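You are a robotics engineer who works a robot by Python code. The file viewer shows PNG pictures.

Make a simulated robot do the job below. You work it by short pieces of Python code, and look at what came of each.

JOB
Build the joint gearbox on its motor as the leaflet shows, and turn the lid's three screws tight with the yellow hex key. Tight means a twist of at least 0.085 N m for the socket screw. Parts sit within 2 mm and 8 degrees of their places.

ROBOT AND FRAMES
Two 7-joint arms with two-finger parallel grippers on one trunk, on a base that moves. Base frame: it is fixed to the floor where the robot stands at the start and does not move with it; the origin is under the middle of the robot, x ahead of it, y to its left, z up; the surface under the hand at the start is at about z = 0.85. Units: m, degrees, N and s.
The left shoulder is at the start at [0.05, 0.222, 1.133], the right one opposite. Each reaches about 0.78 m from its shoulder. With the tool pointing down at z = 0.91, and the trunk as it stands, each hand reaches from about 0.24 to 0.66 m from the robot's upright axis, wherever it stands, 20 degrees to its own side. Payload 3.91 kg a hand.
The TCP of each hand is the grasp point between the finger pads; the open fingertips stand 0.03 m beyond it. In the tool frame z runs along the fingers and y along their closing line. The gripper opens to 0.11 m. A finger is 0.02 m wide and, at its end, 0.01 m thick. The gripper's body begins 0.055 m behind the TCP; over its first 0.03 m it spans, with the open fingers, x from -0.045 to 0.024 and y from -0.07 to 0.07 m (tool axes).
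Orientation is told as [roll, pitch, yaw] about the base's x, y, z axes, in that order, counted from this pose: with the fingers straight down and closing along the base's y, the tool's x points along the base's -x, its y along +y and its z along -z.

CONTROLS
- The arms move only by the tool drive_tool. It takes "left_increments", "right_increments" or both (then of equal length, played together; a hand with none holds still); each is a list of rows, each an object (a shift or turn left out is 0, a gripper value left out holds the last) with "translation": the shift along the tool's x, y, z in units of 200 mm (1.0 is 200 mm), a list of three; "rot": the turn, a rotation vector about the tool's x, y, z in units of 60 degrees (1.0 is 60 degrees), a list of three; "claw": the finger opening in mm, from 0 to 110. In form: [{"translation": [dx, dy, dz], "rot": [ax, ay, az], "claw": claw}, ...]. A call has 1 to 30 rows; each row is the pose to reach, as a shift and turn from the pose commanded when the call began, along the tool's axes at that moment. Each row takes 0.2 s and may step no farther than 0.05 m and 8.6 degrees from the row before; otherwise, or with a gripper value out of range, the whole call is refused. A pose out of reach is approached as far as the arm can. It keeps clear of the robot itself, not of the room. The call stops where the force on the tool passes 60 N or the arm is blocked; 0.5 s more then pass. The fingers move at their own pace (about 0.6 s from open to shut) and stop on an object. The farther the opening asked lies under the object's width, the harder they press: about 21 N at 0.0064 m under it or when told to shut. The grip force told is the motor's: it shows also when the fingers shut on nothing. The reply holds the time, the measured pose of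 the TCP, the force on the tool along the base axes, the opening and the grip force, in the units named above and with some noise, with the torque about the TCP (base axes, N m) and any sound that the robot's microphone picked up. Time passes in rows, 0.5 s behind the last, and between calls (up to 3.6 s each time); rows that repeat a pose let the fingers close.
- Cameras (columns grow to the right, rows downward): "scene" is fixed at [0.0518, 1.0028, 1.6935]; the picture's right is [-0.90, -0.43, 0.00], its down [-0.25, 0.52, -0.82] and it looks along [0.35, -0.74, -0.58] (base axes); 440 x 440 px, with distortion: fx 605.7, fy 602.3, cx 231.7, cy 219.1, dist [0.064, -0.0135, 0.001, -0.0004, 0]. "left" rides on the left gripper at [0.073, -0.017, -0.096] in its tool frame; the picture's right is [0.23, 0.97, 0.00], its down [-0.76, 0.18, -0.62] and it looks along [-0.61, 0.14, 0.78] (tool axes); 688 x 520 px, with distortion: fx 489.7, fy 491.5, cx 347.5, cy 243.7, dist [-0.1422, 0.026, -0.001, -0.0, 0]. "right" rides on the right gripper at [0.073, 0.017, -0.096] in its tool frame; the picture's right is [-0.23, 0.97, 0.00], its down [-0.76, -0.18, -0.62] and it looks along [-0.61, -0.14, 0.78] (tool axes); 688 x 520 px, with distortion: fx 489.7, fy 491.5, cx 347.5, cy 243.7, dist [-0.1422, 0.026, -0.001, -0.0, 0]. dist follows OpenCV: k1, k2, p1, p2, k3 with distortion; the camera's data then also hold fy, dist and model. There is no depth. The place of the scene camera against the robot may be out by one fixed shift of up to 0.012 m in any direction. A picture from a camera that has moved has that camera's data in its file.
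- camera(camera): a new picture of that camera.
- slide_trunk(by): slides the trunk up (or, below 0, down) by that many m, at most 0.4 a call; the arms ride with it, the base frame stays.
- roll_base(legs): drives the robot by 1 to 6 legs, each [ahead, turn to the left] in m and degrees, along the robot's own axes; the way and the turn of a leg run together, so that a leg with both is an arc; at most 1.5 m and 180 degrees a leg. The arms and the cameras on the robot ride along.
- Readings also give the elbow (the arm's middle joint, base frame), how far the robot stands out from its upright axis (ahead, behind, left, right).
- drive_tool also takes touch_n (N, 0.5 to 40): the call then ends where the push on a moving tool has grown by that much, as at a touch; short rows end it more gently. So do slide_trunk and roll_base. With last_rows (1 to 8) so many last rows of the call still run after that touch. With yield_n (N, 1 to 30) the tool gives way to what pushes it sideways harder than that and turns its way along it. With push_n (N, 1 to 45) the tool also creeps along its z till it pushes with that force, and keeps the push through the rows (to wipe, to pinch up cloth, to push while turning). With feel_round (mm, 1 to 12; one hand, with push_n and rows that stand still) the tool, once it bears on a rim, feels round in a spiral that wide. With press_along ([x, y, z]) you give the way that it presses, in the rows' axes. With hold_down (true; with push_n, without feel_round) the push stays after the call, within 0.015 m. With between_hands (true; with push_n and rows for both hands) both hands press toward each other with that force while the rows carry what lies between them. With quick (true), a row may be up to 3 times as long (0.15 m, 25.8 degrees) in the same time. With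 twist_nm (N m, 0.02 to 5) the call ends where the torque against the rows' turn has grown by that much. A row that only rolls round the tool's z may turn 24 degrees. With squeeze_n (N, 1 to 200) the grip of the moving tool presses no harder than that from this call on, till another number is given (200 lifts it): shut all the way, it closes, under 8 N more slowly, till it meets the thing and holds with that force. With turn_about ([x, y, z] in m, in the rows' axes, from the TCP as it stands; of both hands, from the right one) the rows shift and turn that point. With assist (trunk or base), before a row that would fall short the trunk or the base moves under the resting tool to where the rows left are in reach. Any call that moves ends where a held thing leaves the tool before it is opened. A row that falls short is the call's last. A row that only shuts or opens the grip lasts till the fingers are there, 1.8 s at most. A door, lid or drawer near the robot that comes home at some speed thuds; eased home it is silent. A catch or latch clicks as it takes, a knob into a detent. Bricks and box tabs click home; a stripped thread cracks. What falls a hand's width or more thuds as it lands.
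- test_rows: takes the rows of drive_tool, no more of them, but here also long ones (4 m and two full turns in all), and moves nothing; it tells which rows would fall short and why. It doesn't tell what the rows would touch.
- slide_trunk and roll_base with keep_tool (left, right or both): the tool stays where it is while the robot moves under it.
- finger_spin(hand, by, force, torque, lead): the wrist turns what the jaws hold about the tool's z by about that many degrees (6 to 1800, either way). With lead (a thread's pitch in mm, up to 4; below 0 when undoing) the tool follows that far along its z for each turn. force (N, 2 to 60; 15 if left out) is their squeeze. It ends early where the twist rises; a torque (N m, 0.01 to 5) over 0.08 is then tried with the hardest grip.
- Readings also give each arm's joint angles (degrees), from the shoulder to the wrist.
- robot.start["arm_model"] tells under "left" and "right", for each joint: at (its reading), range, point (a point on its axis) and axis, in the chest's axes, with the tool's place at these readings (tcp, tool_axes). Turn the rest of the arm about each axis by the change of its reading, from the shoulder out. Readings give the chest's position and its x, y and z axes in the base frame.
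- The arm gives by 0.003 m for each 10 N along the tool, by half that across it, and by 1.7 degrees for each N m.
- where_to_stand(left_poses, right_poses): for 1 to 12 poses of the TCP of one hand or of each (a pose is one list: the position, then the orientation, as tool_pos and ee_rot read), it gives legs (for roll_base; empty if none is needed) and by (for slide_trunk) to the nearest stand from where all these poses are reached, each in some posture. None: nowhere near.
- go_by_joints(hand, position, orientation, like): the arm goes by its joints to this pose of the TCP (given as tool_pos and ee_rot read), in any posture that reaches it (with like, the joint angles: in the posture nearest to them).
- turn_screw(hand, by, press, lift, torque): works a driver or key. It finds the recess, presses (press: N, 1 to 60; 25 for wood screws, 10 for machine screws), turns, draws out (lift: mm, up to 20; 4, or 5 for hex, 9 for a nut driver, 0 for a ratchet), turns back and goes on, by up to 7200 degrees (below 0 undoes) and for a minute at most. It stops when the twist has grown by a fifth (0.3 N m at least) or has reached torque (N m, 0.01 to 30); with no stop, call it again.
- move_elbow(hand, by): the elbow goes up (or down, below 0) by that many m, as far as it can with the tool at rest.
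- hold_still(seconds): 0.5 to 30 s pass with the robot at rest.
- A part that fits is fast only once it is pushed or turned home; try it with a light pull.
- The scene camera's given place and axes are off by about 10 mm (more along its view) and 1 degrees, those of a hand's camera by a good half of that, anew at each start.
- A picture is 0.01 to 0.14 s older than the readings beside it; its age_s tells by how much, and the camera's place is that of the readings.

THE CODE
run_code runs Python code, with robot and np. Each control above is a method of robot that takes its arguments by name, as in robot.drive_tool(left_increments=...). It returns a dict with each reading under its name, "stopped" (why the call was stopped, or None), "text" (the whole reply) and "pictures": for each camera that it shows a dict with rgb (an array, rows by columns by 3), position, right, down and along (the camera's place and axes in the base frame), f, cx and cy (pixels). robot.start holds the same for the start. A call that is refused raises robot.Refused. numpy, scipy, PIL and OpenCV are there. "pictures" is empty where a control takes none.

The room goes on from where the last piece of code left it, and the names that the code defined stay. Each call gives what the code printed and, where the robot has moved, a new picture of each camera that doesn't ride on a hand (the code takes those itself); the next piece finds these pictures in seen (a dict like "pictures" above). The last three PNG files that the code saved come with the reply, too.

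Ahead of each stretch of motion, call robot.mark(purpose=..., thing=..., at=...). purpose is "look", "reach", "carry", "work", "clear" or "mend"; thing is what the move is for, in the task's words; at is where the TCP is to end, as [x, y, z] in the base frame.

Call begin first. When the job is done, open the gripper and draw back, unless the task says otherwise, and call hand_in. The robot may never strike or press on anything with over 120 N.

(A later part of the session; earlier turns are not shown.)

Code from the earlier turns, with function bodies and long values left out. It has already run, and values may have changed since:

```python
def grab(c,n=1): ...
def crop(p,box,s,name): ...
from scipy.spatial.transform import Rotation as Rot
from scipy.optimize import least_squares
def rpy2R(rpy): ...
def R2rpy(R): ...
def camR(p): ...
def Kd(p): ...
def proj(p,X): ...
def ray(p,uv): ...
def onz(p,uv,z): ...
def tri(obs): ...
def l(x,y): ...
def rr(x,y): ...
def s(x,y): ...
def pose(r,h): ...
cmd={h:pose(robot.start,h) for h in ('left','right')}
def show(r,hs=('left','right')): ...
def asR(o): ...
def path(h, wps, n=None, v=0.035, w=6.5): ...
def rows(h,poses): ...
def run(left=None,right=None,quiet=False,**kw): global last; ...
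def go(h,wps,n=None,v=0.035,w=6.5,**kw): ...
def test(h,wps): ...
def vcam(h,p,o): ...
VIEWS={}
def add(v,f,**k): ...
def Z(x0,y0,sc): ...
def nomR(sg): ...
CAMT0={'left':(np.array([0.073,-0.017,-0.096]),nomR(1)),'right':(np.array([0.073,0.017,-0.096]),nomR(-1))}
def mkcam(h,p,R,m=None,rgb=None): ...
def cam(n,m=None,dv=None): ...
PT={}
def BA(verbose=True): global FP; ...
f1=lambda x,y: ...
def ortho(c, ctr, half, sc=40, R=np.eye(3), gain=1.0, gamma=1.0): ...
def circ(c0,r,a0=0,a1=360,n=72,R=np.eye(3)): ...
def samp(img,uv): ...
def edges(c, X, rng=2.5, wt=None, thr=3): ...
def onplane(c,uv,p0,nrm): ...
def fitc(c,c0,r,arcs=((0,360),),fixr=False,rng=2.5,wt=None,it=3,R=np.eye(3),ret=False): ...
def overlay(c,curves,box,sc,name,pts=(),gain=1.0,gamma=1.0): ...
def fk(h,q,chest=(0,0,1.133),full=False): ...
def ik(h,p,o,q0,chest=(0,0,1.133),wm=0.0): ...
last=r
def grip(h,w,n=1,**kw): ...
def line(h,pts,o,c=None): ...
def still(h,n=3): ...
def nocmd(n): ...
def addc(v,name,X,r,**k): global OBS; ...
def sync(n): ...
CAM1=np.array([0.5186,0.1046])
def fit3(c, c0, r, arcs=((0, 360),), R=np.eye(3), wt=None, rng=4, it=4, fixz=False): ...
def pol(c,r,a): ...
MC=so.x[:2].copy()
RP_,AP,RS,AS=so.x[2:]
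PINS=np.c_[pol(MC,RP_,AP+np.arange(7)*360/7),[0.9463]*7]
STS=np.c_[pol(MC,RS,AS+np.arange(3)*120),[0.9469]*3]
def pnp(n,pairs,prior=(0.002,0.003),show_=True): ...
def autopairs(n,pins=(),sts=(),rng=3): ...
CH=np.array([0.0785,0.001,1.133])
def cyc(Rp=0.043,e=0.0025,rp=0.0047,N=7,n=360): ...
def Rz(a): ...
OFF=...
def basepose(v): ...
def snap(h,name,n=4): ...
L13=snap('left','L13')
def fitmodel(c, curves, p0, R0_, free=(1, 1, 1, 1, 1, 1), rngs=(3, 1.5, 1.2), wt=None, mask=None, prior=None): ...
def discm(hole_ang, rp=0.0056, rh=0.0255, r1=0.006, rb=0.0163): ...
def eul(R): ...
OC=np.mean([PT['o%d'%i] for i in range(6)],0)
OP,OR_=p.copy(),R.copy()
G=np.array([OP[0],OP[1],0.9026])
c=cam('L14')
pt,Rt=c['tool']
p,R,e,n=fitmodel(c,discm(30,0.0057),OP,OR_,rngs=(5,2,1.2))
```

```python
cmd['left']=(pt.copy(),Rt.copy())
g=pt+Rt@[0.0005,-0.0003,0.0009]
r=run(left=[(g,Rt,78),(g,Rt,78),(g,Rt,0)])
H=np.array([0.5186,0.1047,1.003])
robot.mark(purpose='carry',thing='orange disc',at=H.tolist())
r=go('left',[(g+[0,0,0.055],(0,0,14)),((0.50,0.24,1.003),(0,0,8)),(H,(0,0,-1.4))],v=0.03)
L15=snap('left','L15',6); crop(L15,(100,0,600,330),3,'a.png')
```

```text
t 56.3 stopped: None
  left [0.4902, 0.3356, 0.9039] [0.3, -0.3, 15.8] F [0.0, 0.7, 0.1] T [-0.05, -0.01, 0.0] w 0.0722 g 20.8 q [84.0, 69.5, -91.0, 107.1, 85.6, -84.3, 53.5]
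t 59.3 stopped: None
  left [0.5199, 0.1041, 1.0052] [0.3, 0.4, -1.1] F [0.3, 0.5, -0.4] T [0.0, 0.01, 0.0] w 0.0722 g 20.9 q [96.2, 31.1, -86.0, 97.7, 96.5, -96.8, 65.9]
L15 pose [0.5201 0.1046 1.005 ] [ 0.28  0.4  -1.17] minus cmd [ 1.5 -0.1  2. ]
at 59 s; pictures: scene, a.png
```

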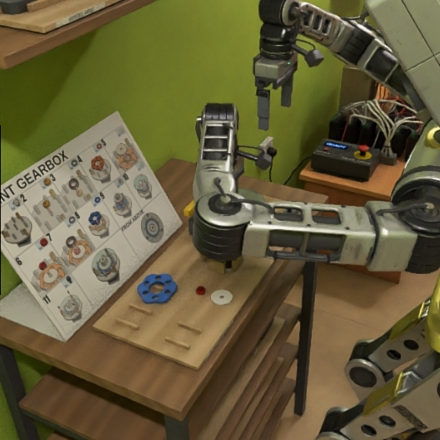

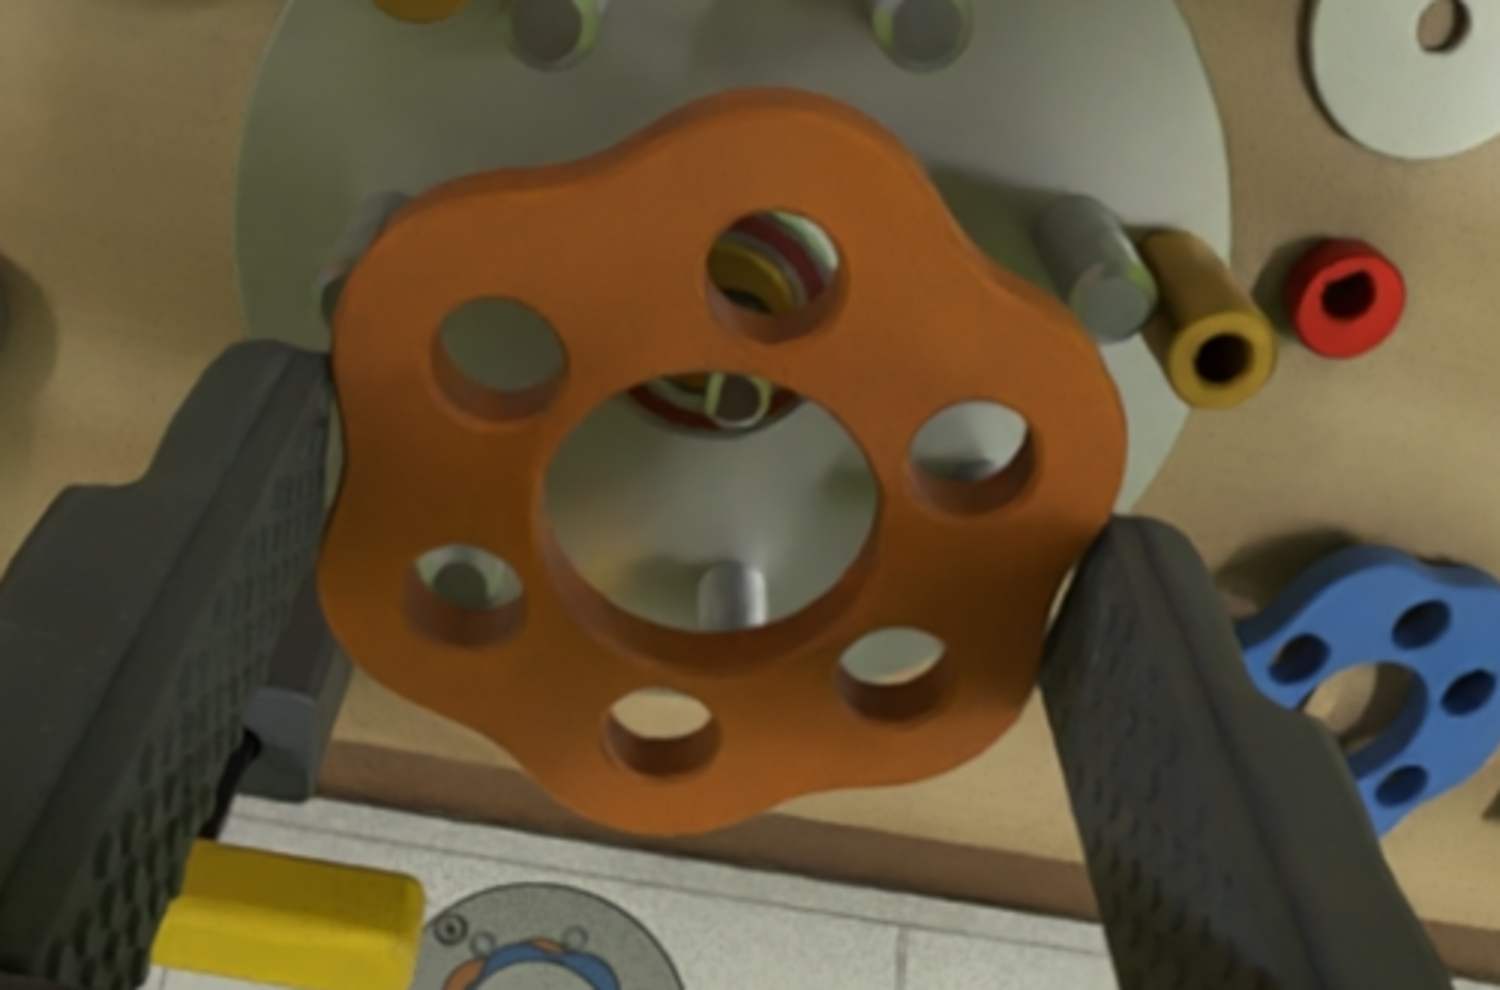

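```python
z=Z(100,0,3); SH=np.array([*MC,0.9507])
c=pnp('L15',[(PINS[4],z(549,29)),(PINS[3],z(925,24)),(PINS[2],z(1117,308)),(STS[1],z(1223,359)),(SH,z(736,401)),(PINS[6],z(459,584)),(PT['b5'],z(1421,624)),(PT['b4'],z(1300,659))][:6])
pt,Rt=c['tool']
p,R,e,n=fitmodel(c,discm(30,0.0057),pt+Rt@[0,0,0.0263],Rz(R2rpy(Rt)[2]+30),rngs=(5,2,1.2)); print(p,eul(R),e,n,'in tool',Rt.T@(p-pt))
def place_target(pt,Rt,p,R,pg,Rg):
    Rn=Rg@R.T@Rt; return np.array(pg)+Rg@R.T@(pt-p),Rn
AV=AP+5*360/7-240; print(AV)
cmd['left']=(pt.copy(),Rt.copy())
tp,tR=place_target(pt,Rt,p,R,[0.5186,0.1047,0.9463+0.0025+0.007],Rz(AV)); print(tp,R2rpy(tR))
robot.mark(purpose='carry',thing='orange disc',at=tp.tolist())
r=go('left',[(tp,tR)],n=4)
L16=snap('left','L16',6); crop(L16,(100,0,600,330),3,'a.png')
```

```text
L15 pnp [0.5205 0.1047 1.0049] [ 0.26  0.37 -1.11] res [-0.3 -1.4  0.2  0.7 -0.3 -0.2 -0.   0.1 -0.1 -0.2  1.2  0.5] rd-true [-0.6 -0.6  0.3]
[0.5196 0.1048 0.9781] [ 0.43  0.47 28.97] 0.24 489 in tool [0.0007 0.     0.0268]
28.603801003480157
[0.5192 0.1046 0.9826] [ 0.1256 -0.254  -1.4756]
t 60.5 stopped: None
  left [0.5165, 0.1051, 0.9837] [0.0, -0.4, -1.8] F [0.7, -0.8, 0.2] T [0.04, 0.0, 0.0] w 0.0722 g 21.4 q [94.0, 32.0, -87.0, 99.8, 93.9, -94.3, 66.3]
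L16 pose [0.5175 0.1048 0.984 ] [ 0.01 -0.4  -1.76] minus cmd [-1.7  0.2  1.4]
at 60 s; pictures: scene, a.png
```

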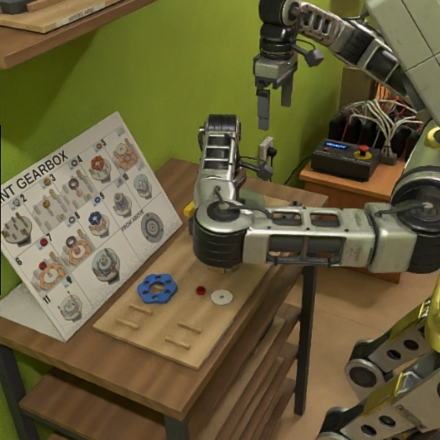

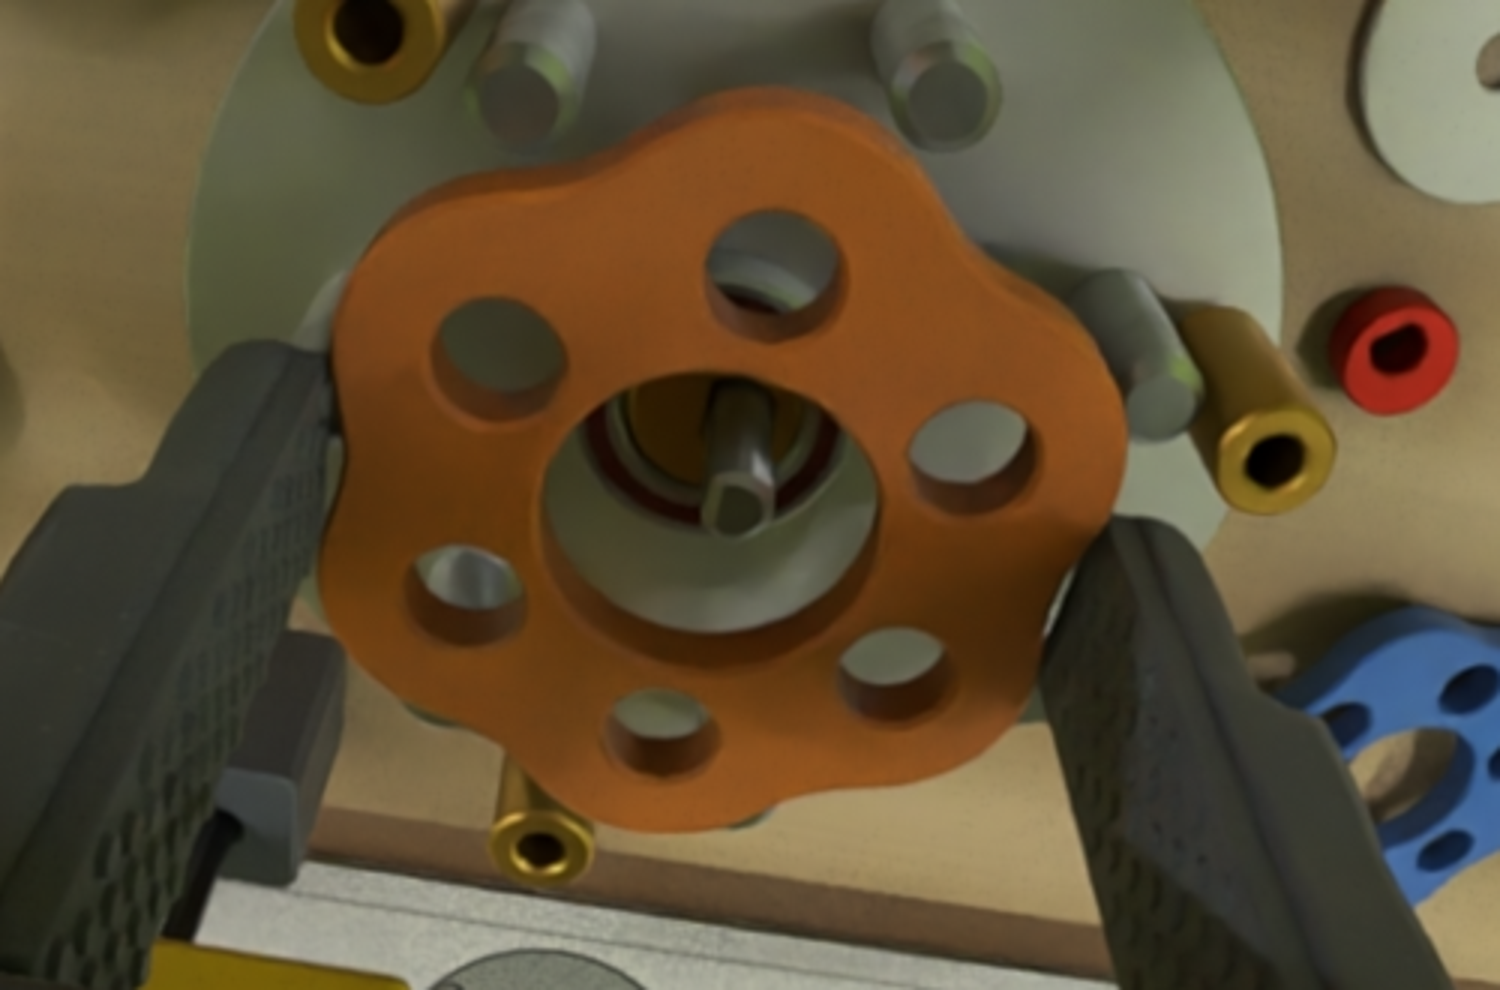

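```python
z=Z(100,0,3)
c=pnp('L16',[(PINS[4],z(517,104)),(PINS[3],z(948,98)),(PINS[2],z(1160,405)),(STS[1],z(1276,461)),(SH,z(736,509)),(STS[2],z(367,28)),(STS[0],z(541,849))])
pt,Rt=c['tool']
p,R,e,n=fitmodel(c,discm(30,0.0057),pt+Rt@[0.0007,0,0.0268],Rz(R2rpy(Rt)[2]+30),rngs=(3,1.5,1.2)); print(p,eul(R),e,n,'in tool',Rt.T@(p-pt))
print('bearing',fitc(c,[*CAM1,0.9305],0.0141,[(-75,-20),(35,85)],wt=(1,-1,0),fixr=True))
def clear_pins(p,R):
    C=p+cyc(rp=0.0057,n=720)@R.T; return (np.array([np.linalg.norm(C[:,:2]-q[:2],axis=1).min() for q in PINS])*1e3-5).round(1)
print(clear_pins(p,R),clear_pins(np.array([0.5186,0.1047,0]),Rz(AV)))
```

```text
L16 pnp [0.5181 0.1046 0.9837] [ 0.01 -0.52 -1.69] res [ 0.3 -0.6 -0.4  0.7 -0.3 -0.   0.3 -0.4 -0.3  0.7  0.  -0.2  0.3  0.2] rd-true [-1.6  0.5 -0. ]
[0.5176 0.1047 0.9569] [-0.29 -0.23 28.3 ] 0.23 506 in tool [0.0007 0.     0.0268]
bearing (array([0.5193, 0.1048, 0.9305]), 0.0141, 0.241, 21)
[ 1.7  1.2  0.4 -0.3 -0.6  0.4  1.7] [0.8 0.8 0.7 0.6 0.5 0.5 0.7]
at 60 s; pictures: none, as the robot has not moved
```

```python
cmd['left']=(pt.copy(),Rt.copy())
tp,tR=place_target(pt,Rt,p,R,[0.5188,0.1047,p[2]],Rz(AV))
robot.mark(purpose='carry',thing='orange disc',at=[tp[0],tp[1],0.977])
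r=run(left=line('left',[(tp[0],tp[1],z) for z in (0.9832,0.9815,0.980,0.9785,0.977,0.9763)],tR),touch_n=4)
L17=snap('left','L17',6); crop(L17,(100,0,600,330),3,'a.png')
```

```text
t 62.5 stopped: stopped in row 6 (left hand): the force on the tool changed by as much as was asked; the commanded pose now lies on the row's line, as far along as the tool got
  left [0.5179, 0.105, 0.9776] [-0.1, -0.3, -1.6] F [0.1, 0.2, 0.2] T [-0.02, 0.01, -0.02] w 0.0722 g 20.6 q [93.3, 31.9, -87.3, 99.6, 93.2, -93.7, 66.2]
L17 pose [0.5188 0.1044 0.9779] [-0.12 -0.34 -1.65] minus cmd [ 0.9 -0.6  0.3]
at 63 s; pictures: scene, a.png
```

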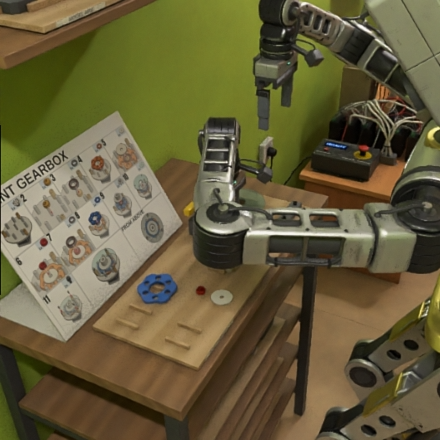

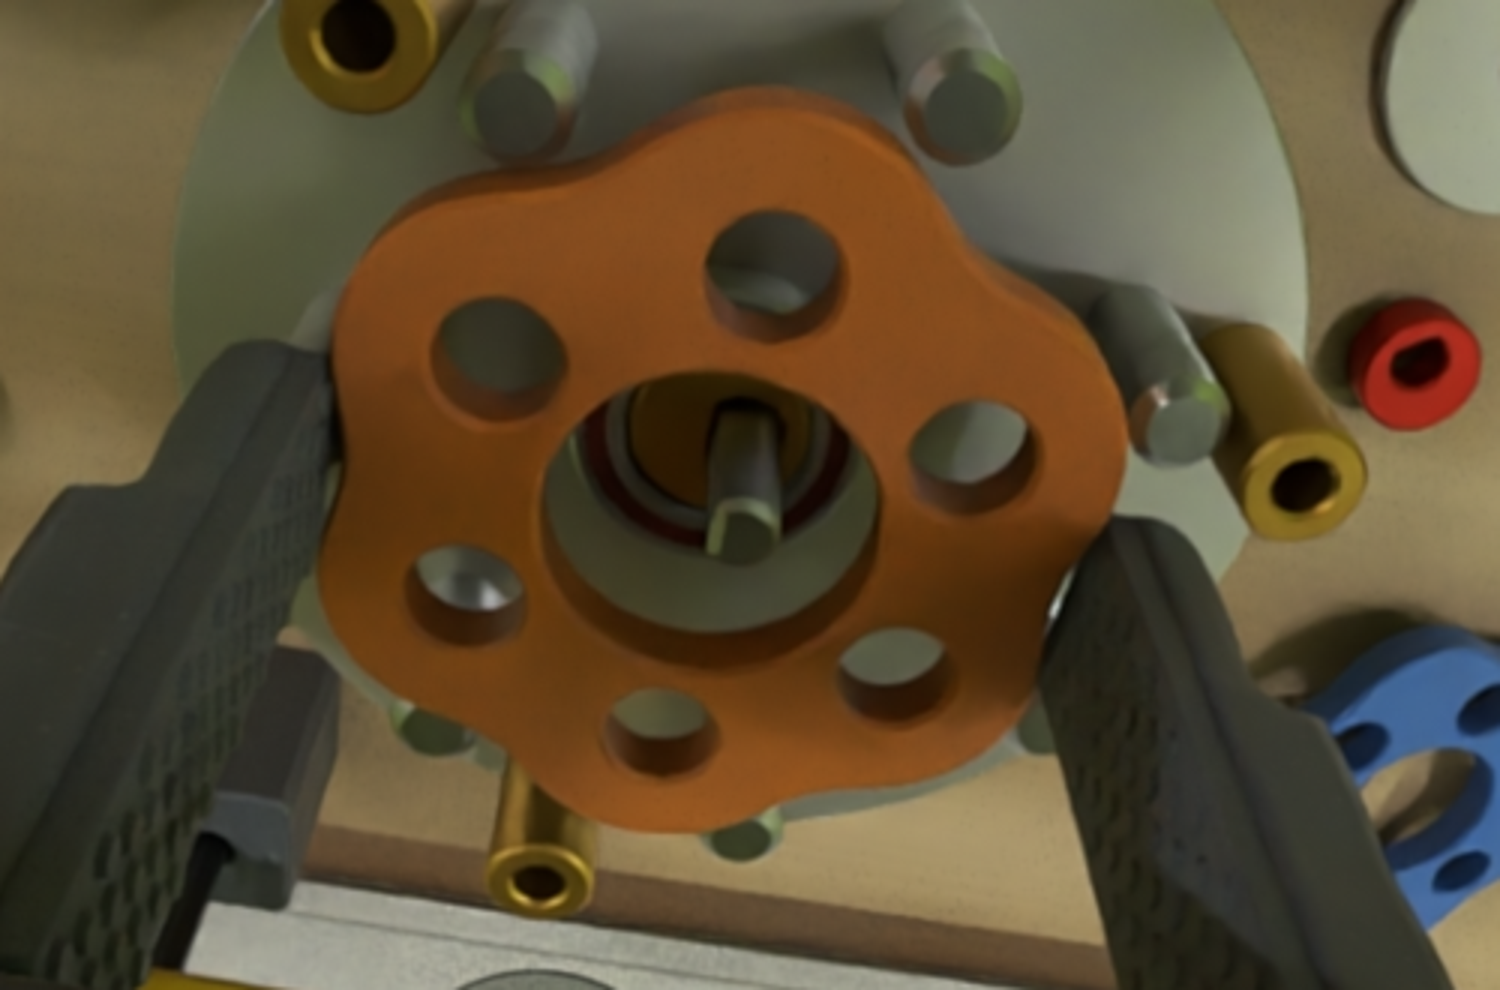

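```python
z=Z(100,0,3)
c=pnp('L17',[(PINS[4],z(514,115)),(PINS[3],z(966,110)),(PINS[2],z(1180,431)),(STS[1],z(1305,484)),(SH,z(742,538)),(STS[2],z(358,35)),(STS[0],z(539,881)),(PINS[0],z(741,838))])
pt,Rt=c['tool']
p,R,e,n=fitmodel(c,discm(30,0.0057),pt+Rt@[0.0007,0,0.0268],Rz(R2rpy(Rt)[2]+30),rngs=(3,1.5,1.2)); print(p,eul(R),e,n,'in tool',Rt.T@(p-pt))
print('bearing',fitc(c,[*CAM1,0.9305],0.0141,[(-95,-20),(35,100)],wt=(1,-1,0),fixr=True))
print(clear_pins(p,R))
```

```text
L17 pnp [0.5191 0.1043 0.9774] [-0.07 -0.45 -1.59] res [ 0.5 -0.7 -0.6  0.7  0.6 -0.7 -0.6  0.5 -0.3  0.  -0.2 -0.2  0.3  0.3  0.4 -0. ] rd-true [-1.2  0.7  0.2]
[0.5186 0.1043 0.9504] [-0.36 -0.23 28.44] 0.24 527 in tool [0.0007 0.0001 0.027 ]
bearing (array([0.5191, 0.1049, 0.9305]), 0.0141, 0.188, 25)
[1.1 1.2 1.1 0.8 0.3 0.1 0.7]
at 63 s; pictures: none, as the robot has not moved
```

```python
cmd['left']=(pt.copy(),Rt.copy())
g=pt+[0.0002,0.0004,0]
robot.mark(purpose='clear',thing='orange disc',at=g.tolist())
r=run(left=[(g,Rt,None),(g,Rt,None),(g,Rt,80)]); print([l for l in r['text'].split('\n') if 'sound' in l or 'heard' in l])
L18=snap('left','L18',6); crop(L18,(100,0,600,330),3,'a.png')
```

```text
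t 63.4 stopped: None
  left [0.5184, 0.1049, 0.9775] [-0.1, -0.3, -1.2] F [-0.4, -1.0, 2.0] T [-0.11, -0.01, -0.02] w 0.0795 g 0.1 q [93.2, 31.9, -87.3, 99.4, 93.2, -93.7, 66.4]
[]
L18 pose [0.5192 0.1045 0.9771] [-0.1  -0.27 -1.25] minus cmd [-0.1 -0.1 -0.3]
at 63 s; pictures: scene, a.png
```

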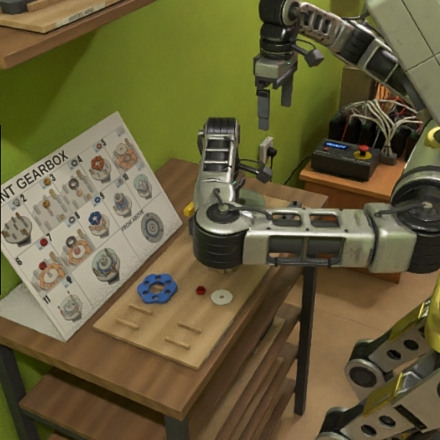

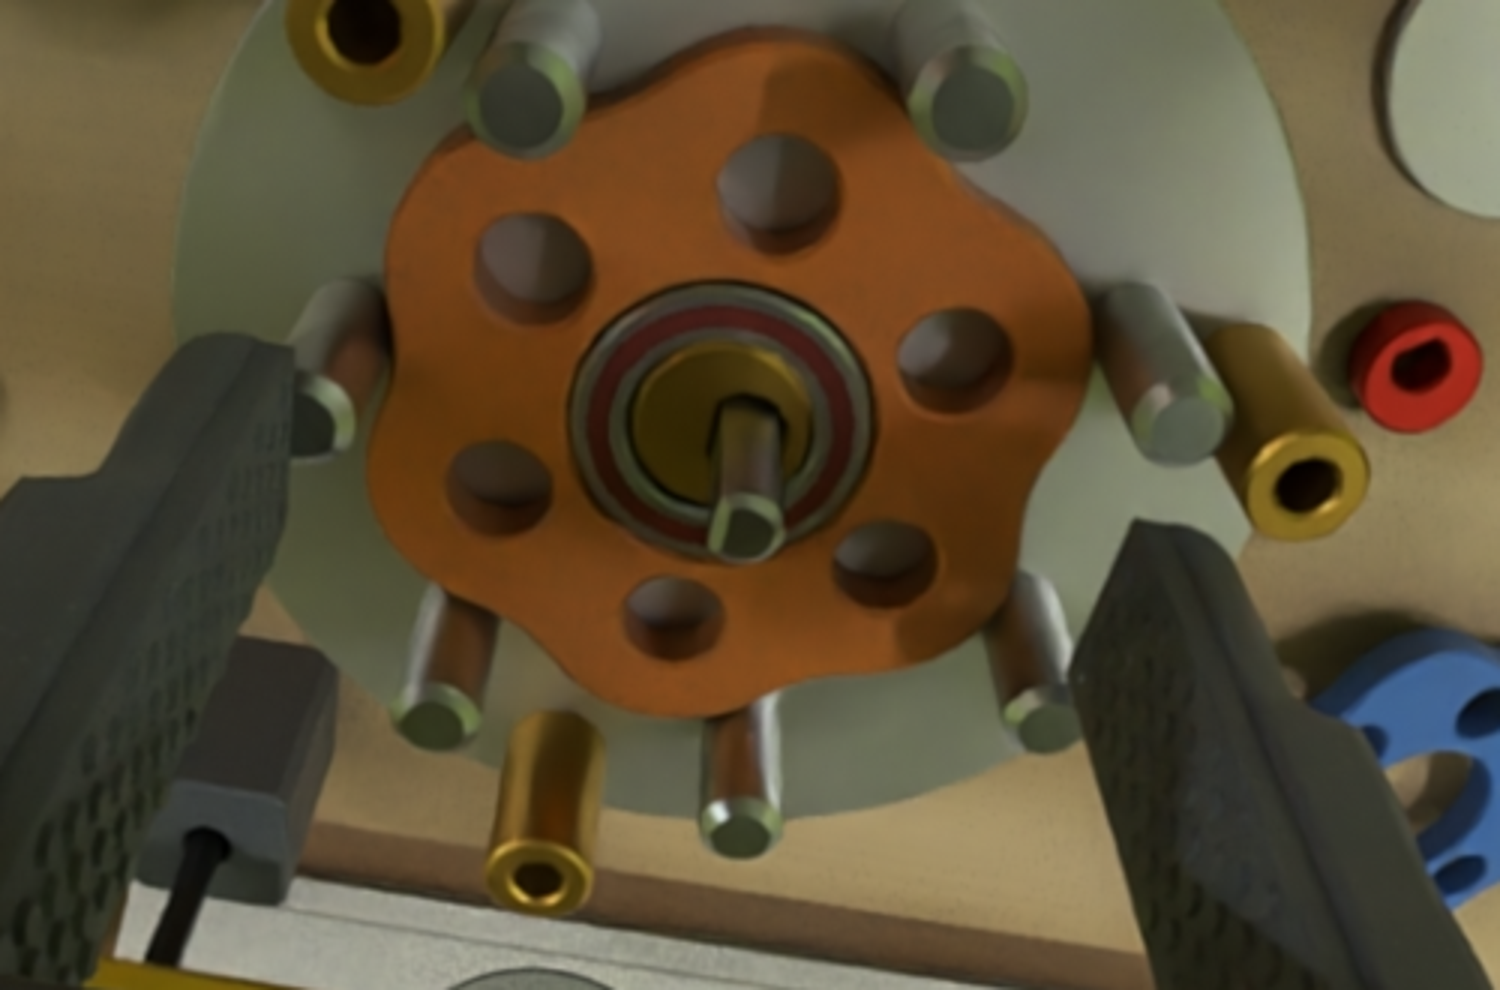

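```python
z=Z(100,0,3)
c=pnp('L18',[(PINS[4],z(521,109)),(PINS[3],z(972,108)),(PINS[2],z(1180,430)),(STS[1],z(1307,484)),(SH,z(746,533)),(STS[2],z(364,26)),(STS[0],z(538,880)),(PINS[0],z(741,836)),(PINS[6],z(436,724))])
p,R,e,n=fitmodel(c,discm(30,0.0057),[*CAM1,0.930],Rz(AV),rngs=(4,1.5,1.2)); print('disc',p,eul(R),e,n)
print('bearing',fit3(c,[*CAM1,0.930],0.01406,[(35,335)],wt=(1,-1,0)))
W=PT['white'].copy()
for v in ('L3','L9','L8','L2'):
    cc=cam(v); a=np.degrees(np.arctan2(*(W[:2]-cc['position'][:2])[::-1])); print(v,fitc(cc,W,0.0186,[(a-70,a+70)],rng=3),fitc(cc,W,0.0045,rng=2))
sync('L18'); p=cmd['left'][0].copy()
G=np.array([W[0],W[1],0.891])
robot.mark(purpose='reach',thing='white spacer',at=(G+[0,0,0.03]).tolist())
r=go('left',[(p+[0,0,0.018],(0,0,-4),78),((0.482,0.19,0.995),(0,0,-38),55),(G+[0,0,0.065],(0,0,-50),46),(G+[0,0,0.028],(0,0,-50),46)],v=0.03)
L19=snap('left','L19'); crop(L19,(100,0,600,330),3,'a.png')
```

```text
L18 pnp [0.5196 0.1041 0.9774] [-0.08 -0.28 -1.19] res [ 0.2 -1.  -0.4  0.1  1.8 -0.8 -0.3  0.4 -0.7  0.4  0.1  0.   0.3 -0.2  0.3 -0.  -0.3  0.4] rd-true [-1.2  0.8  0.1]
disc [0.5184 0.1048 0.9302] [-0.46  0.01 28.54] 0.22 505
bearing (array([0.5184, 0.1047, 0.9317]), array([[ 0.9999, -0.0001,  0.0171],
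       [-0.0001,  1.    ,  0.0078],
       [-0.0171, -0.0078,  0.9998]]), 0.11114010486050936)
Traceback (most recent call last):
  File "code48", line 8, in <module>
    cc=cam(v); a=np.degrees(np.arctan2(*(W[:2]-cc['position'][:2])[::-1])); print(v,fitc(cc,W,0.0186,[(a-70,a+70)],rng=3),fitc(cc,W,0.0045,rng=2))
                                                                                    ~~~~^^^^^^^^^^^^^^^^^^^^^^^^^^^^^^^^^
  File "code13", line 34, in fitc
    X=((onplane(c,E,c0,R[:,2])-c0)@R)[:,:2]*1e3
        ~~~~~~~^^^^^^^^^^^^^^^
  File "code13", line 29, in onplane
    v=ray(c,uv); t=((np.array(p0)-c['position'])@nrm)/(v@nrm); return c['position']+v*t[:,None]
  File "code3", line 20, in ray
    n=cv2.undistortPointsIter(uv.reshape(-1,1,2),K,d,None,None,(cv2.TERM_CRITERIA_COUNT|cv2.TERM_CRITERIA_EPS,50,1e-10)).reshape(-1,2)
      ~~~~~~~~~~~~~~~~~~~~~~~^^^^^^^^^^^^^^^^^^^^^^^^^^^^^^^^^^^^^^^^^^^^^^^^^^^^^^^^^^^^^^^^^^^^^^^^^^^^^^^^^^^^^^^^^^^
cv2.error: OpenCV(4.12.0) /io/opencv/modules/calib3d/src/undistort.dispatch.cpp:347: error: (-215:Assertion failed) CV_IS_MAT(_src) && CV_IS_MAT(_dst) && (_src->rows == 1 || _src->cols == 1) && (_dst->rows == 1 || _dst->cols == 1) && _src->cols + _src->rows - 1 == _dst->rows + _dst->cols - 1 && (CV_MAT_TYPE(_src->type) == CV_32FC2 || CV_MAT_TYPE(_src->type) == CV_64FC2) && (CV_MAT_TYPE(_dst->type) == CV_32FC2 || CV_MAT_TYPE(_dst->type) == CV_64FC2) in function 'cvUndistortPointsInternal'
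at 63 s; pictures: none, as the robot has not moved
```

```python
def tryf(f,*a,**k):
    try: return f(*a,**k)
    except Exception as ex: return 'fail'
for v in ('L3','L9','L8','L2'):
    cc=cam(v); a=np.degrees(np.arctan2(*(W[:2]-cc['position'][:2])[::-1])); print(v,tryf(fitc,cc,W,0.0198,[(a-70,a+70)],rng=4),tryf(fitc,cc,W,0.0045,rng=2))
sync('L18'); p=cmd['left'][0].copy()
G=np.array([W[0],W[1],0.891])
robot.mark(purpose='reach',thing='white spacer',at=(G+[0,0,0.03]).tolist())
r=go('left',[(p+[0,0,0.018],(0,0,-4),78),((0.482,0.19,0.995),(0,0,-38),58),(G+[0,0,0.065],(0,0,-50),50),(G+[0,0,0.028],(0,0,-50),50)],v=0.03)
L19=snap('left','L19'); crop(L19,(100,0,600,330),3,'a.png')
```

```text
L3 (array([0.4716, 0.2109, 0.8629]), np.float64(0.02149556636303312), 0.088, 35) (array([0.4715, 0.2111, 0.8629]), np.float64(0.004235047652465065), 0.261, 86)
L9 fail (array([0.4721, 0.2112, 0.8629]), np.float64(0.004325570819742093), 0.068, 89)
L8 (array([0.4727, 0.2119, 0.8629]), np.float64(0.020492606822193282), 0.0, 3) (array([0.4718, 0.2112, 0.8629]), np.float64(0.004147801912920824), 0.137, 90)
L2 (array([0.472 , 0.2112, 0.8629]), np.float64(0.021497067780935734), 0.078, 35) (array([0.4722, 0.2112, 0.8629]), np.float64(0.004327006979594637), 0.134, 90)
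sync [ 0.3581 -0.5899  0.0285] [0.5196 0.1041 0.9774] [-0.0835 -0.2828 -1.1949]
t 66.5 stopped: None
  left [0.4724, 0.2132, 0.9199] [-0.2, 0.2, -50.2] F [0.2, -0.6, -0.9] T [-0.02, -0.04, -0.04] w 0.05 g 0.1 q [87.1, 54.9, -89.4, 116.0, 87.9, -89.5, 10.8]
L19 pose [0.4715 0.2133 0.9217] [ -0.18   0.33 -50.25] minus cmd [-0.3  2.   2.7]
at 66 s; pictures: scene, a.png
```

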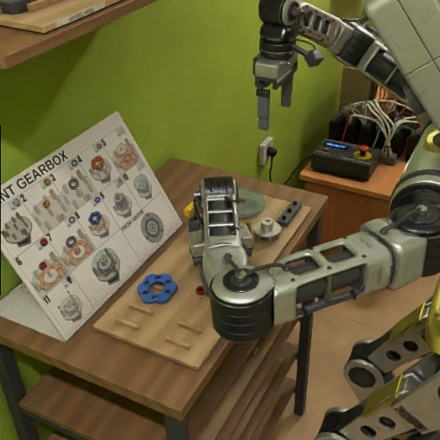

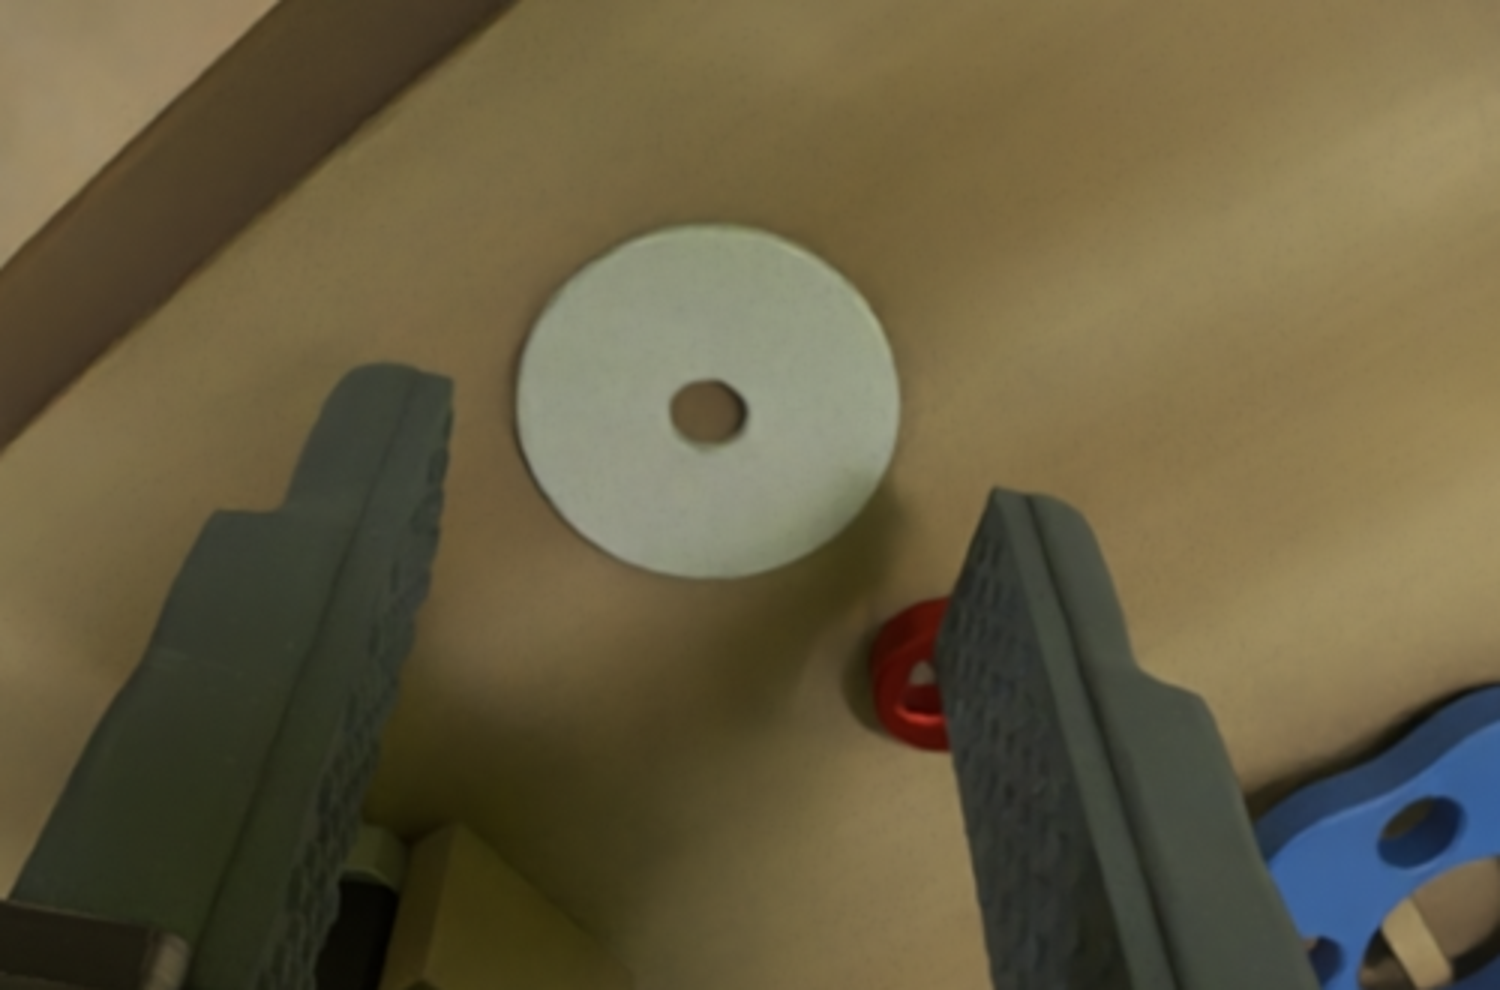

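```python
c=cam('L19'); pt,Rt=c['tool']
p,R,e,n=fitmodel(c,[circ([0,0,0],0.0215,-170,70,n=120),circ([0,0,0],0.0043,n=40)],W,np.eye(3),free=(1,1,1,0,0,0),rngs=(6,2,1.2)); print(p,e,n)
t=fitc(c,W,0.0215,rng=6); print(t)
sync('L19')
G=np.array([t[0][0],t[0][1],0.891])
robot.mark(purpose='reach',thing='white spacer',at=G.tolist())
r=run(left=line('left',[(G[0],G[1],z) for z in (0.912,0.903,0.897,0.894,0.8925,0.8912,0.890,0.889,0.888)],(0,0,-50)),touch_n=3)
L20=snap('left','L20'); crop(L20,(150,0,550,300),3.5,'a.png')
```

```text
[0.4726 0.2117 0.8651] 0.1 154
(array([0.4734, 0.2111, 0.8629]), np.float64(0.021872565264937686), 0.13, 89)
sync [-0.2649  2.0328  2.7006] [0.4715 0.2133 0.9217] [ -0.1761   0.3343 -50.2485]
t 68.6 stopped: stopped in row 6 (left hand): the force on the tool changed by as much as was asked; the commanded pose now lies on the row's line, as far along as the tool got
  left [0.4742, 0.2099, 0.8907] [0.2, -0.3, -50.1] F [-0.1, 0.6, 0.7] T [0.02, 0.05, -0.04] w 0.05 g 0.1 q [83.9, 54.4, -90.7, 115.3, 84.1, -86.2, 11.0]
L20 pose [0.4745 0.2102 0.8945] [  0.19  -0.26 -50.13] minus cmd [0.3 0.3 3.8]
at 69 s; pictures: scene, a.png
```

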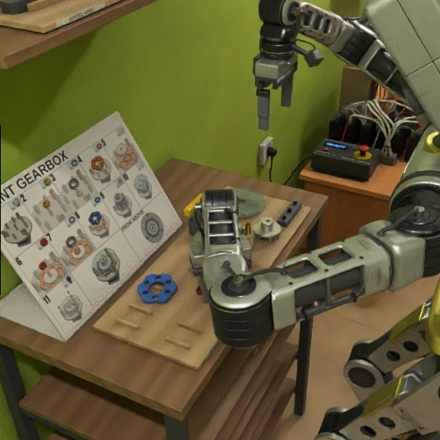

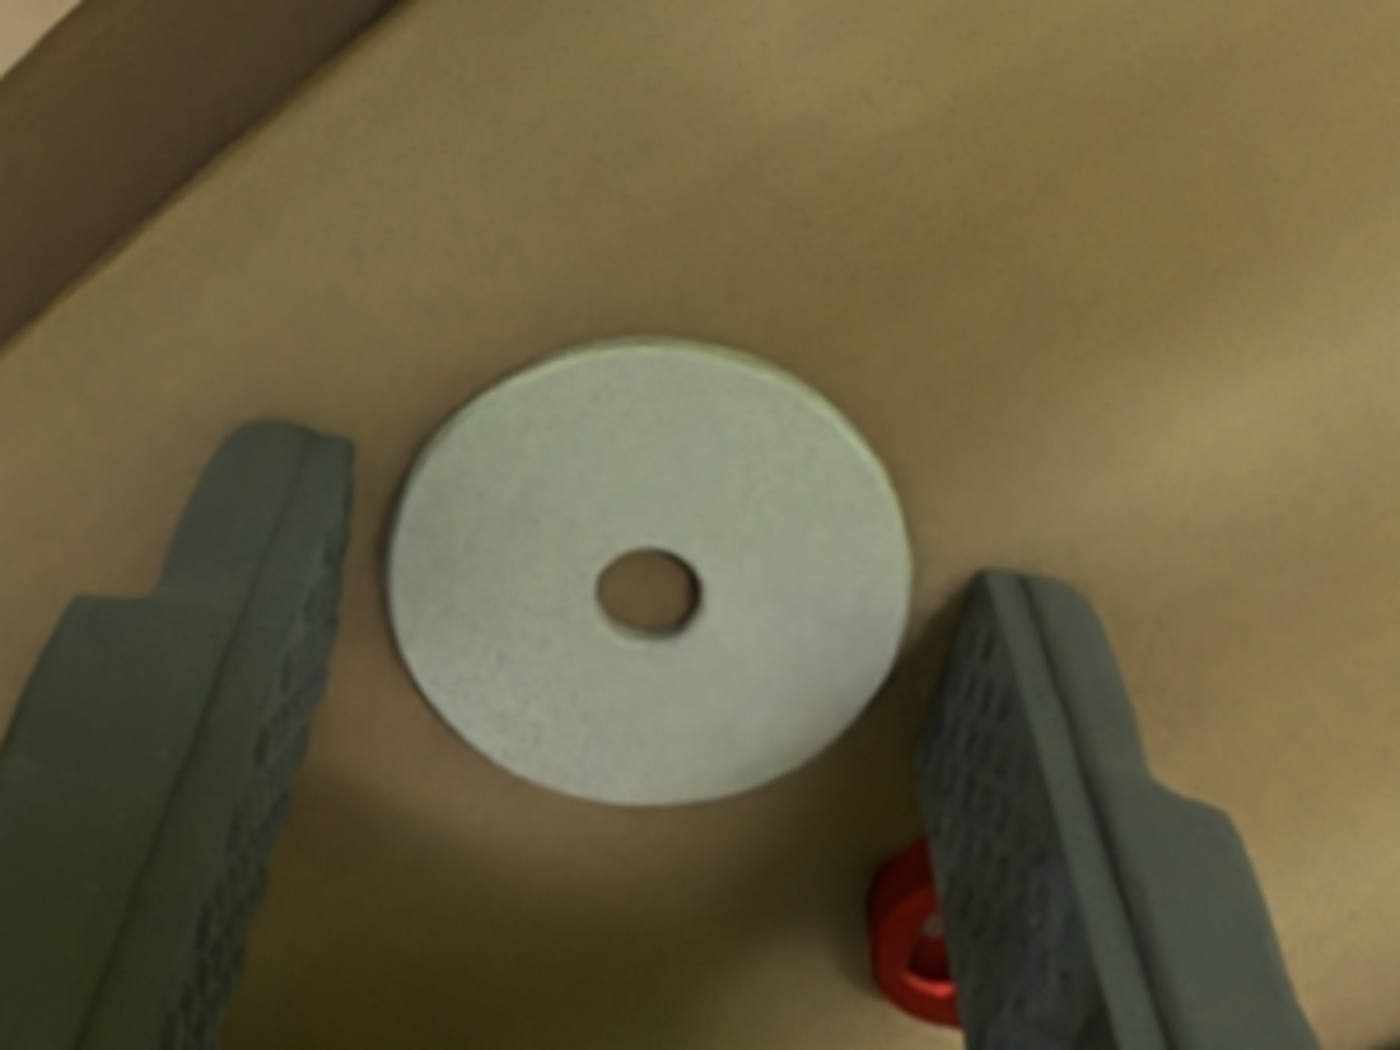

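```python
print(last['chest position'],last['trunk travel left (down, up)'],fk('left',last['left_joint angles'],CH)[0])
c=cam('L20'); pt,Rt=c['tool']
p,R,e,n=fitmodel(c,[circ([0,0,0],0.0215,-170,70,n=120),circ([0,0,0],0.0043,n=40)],pt+Rt@[0.001,0,0.028],np.eye(3),free=(1,1,1,0,0,0),rngs=(6,2,1.2)); print(p,e,n,Rt.T@(p-pt))
```

```text
[0.0784, 0.0003, 1.1221] [-0.364, 0.118] [0.4744 0.2115 0.9025]
[0.4732 0.211  0.8657] 0.18 152 [ 0.0015 -0.0006  0.0288]
at 69 s; pictures: none, as the robot has not moved
```

```python
def chest(r): return np.array([0.0785,0.001,1.133-(r['trunk travel left (down, up)'][1]-0.107)*0.5+(r['chest position'][2]-1.133)*0.5])
def basepose(v):
    h=v['h']; Rc=camR(v)@CAMT0[h][1].T; pc=v['position']-Rc@CAMT0[h][0]; o=OFF[h]
    if h=='right' or 'ch' not in v: return (v['rd'][0]+o['rd']+pc+o['cam'])/2,Rot.from_matrix([v['rd'][1],Rc]).mean().as_matrix()
    pf,Rf=fk(h,v['q'],v['ch'])
    return (pf+o['fk']+v['rd'][0]+o['rd']+pc+o['cam'])/3,Rot.from_matrix([v['rd'][1],Rf,Rc]).mean().as_matrix()
def snap(h,name,n=4):
    p=grab(h,n); p['h']=h; p['rd']=pose(last,h); p['cmd']=cmd[h]; p['w']=last[h+'_width']; p['q']=last[h+'_joint angles']; p['ch']=chest(last); VIEWS[name]=p
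    p['bp']=basepose(p); print(name,'pose',p['bp'][0],R2rpy(p['bp'][1]).round(2),'minus cmd',((p['bp'][0]-cmd[h][0])*1e3).round(1),'chest z',p['ch'][2].round(4))
    return p
L20['ch']=chest(last); L20['bp']=basepose(L20); sync('L20')
pt,Rt=cmd['left']
g=pt+Rt@[0.0012,-0.0005,0.0006]
r=run(left=[(g,Rt,47),(g,Rt,47),(g,Rt,0)],squeeze_n=10)
H=np.array([MC[0],MC[1],1.0])
robot.mark(purpose='carry',thing='white spacer',at=H.tolist())
r=go('left',[(g+[0,0,0.03],(0,0,-50))],n=4)
L21=snap('left','L21'); crop(L21,(150,0,550,300),3,'a.png')
```

```text
sync [0.268  0.3142 0.164 ] [0.4745 0.2102 0.8909] [  0.1886  -0.2616 -50.1336]
t 69.7 stopped: None
  left [0.4721, 0.2105, 0.892] [0.1, 0.0, -50.1] F [0.0, 0.6, 2.5] T [0.0, 0.09, 0.02] w 0.0423 g 8.9 q [83.8, 54.4, -90.6, 115.4, 84.3, -86.4, 11.2]
t 70.9 stopped: None
  left [0.4719, 0.2102, 0.9199] [0.2, 0.0, -50.1] F [0.1, 0.1, -0.2] T [-0.04, -0.02, 0.0] w 0.0423 g 8.3 q [86.6, 54.5, -88.3, 116.0, 87.7, -90.0, 11.4]
L21 pose [0.472  0.2104 0.9192] [  0.11   0.06 -50.04] minus cmd [-1.3 -0.4 -1. ] chest z 1.122
at 71 s; pictures: scene, a.png
```

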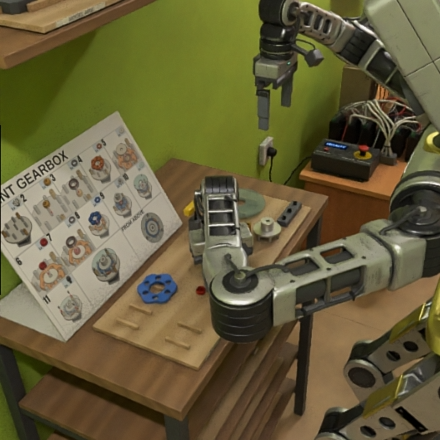

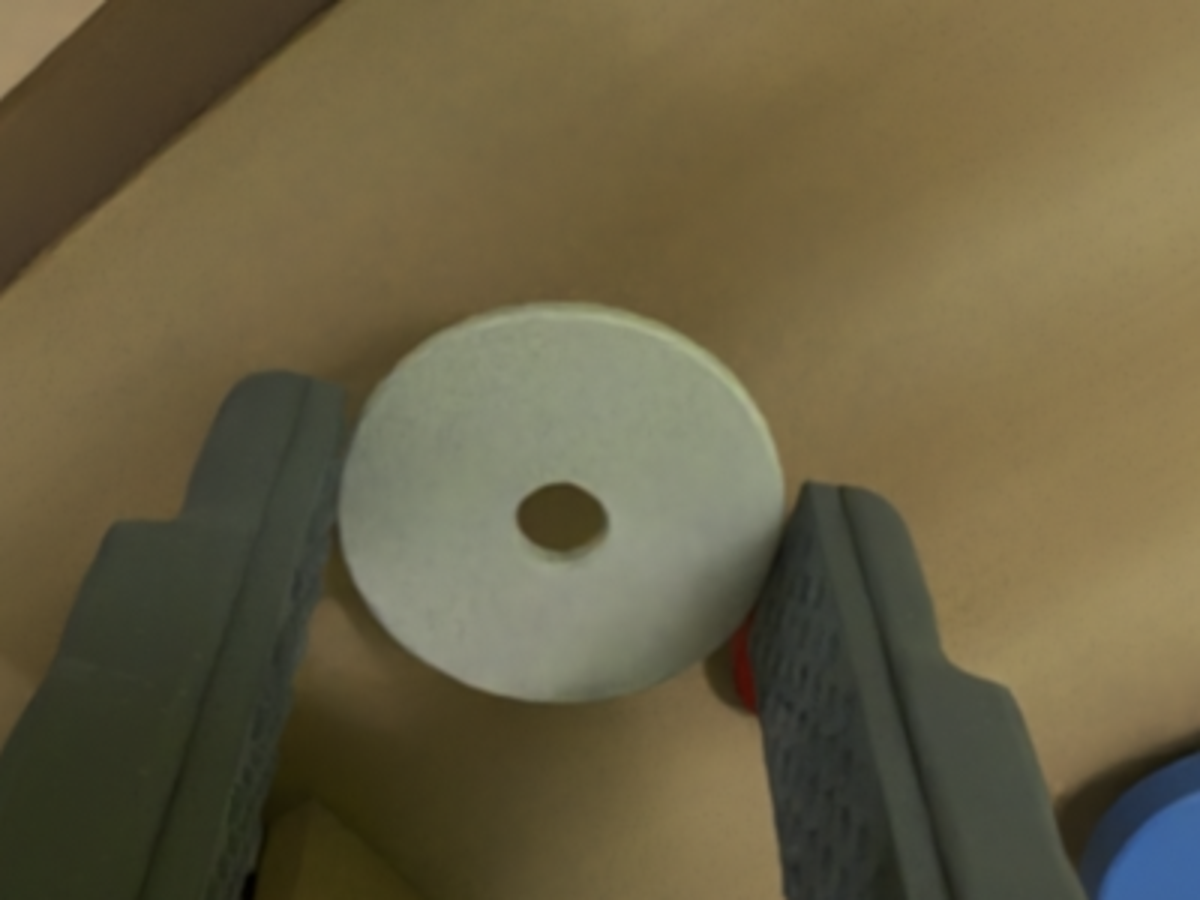

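```python
sync('L21'); c=cam('L21'); pt,Rt=c['tool']
SPM=[circ([0,0,0],0.0215,-170,70,n=120),circ([0,0,0],0.0043,n=40)]
p,R,e,n=fitmodel(c,SPM,pt+Rt@[0.0,0,0.0285],np.eye(3),rngs=(4,2,1.2)); print(p,eul(R),e,n,Rt.T@(p-pt))
H=np.array([MC[0],MC[1],0.987])
robot.mark(purpose='carry',thing='white spacer',at=H.tolist())
o=(0,0,-50)
r=go('left',[(pt+[0,0,0.06],o),((0.497,0.155,1.008),o),(H+[0,0,0.014],o),(H,o)],v=0.025)
L22=snap('left','L22',6); crop(L22,(100,0,600,330),3,'a.png')
```

```text
sync [-1.2689 -0.4052 -1.0098] [0.472  0.2104 0.9192] [  0.1078   0.0618 -50.0371]
[0.468 0.214 0.9  ] [ -3.42  -2.74 -24.3 ] 0.26 60 [ 0.0053 -0.0008  0.0193]
t 73.1 stopped: None
  left [0.5187, 0.1075, 0.9877] [0.2, 0.0, -50.1] F [0.8, -0.6, -1.1] T [-0.02, 0.0, -0.02] w 0.0423 g 8.4 q [93.7, 32.0, -84.5, 98.8, 94.2, -96.9, 17.2]
L22 pose [0.5195 0.1078 0.9865] [  0.11   0.   -50.05] minus cmd [ 0.7  0.5 -0.5] chest z 1.122
at 73 s; pictures: scene, a.png
```

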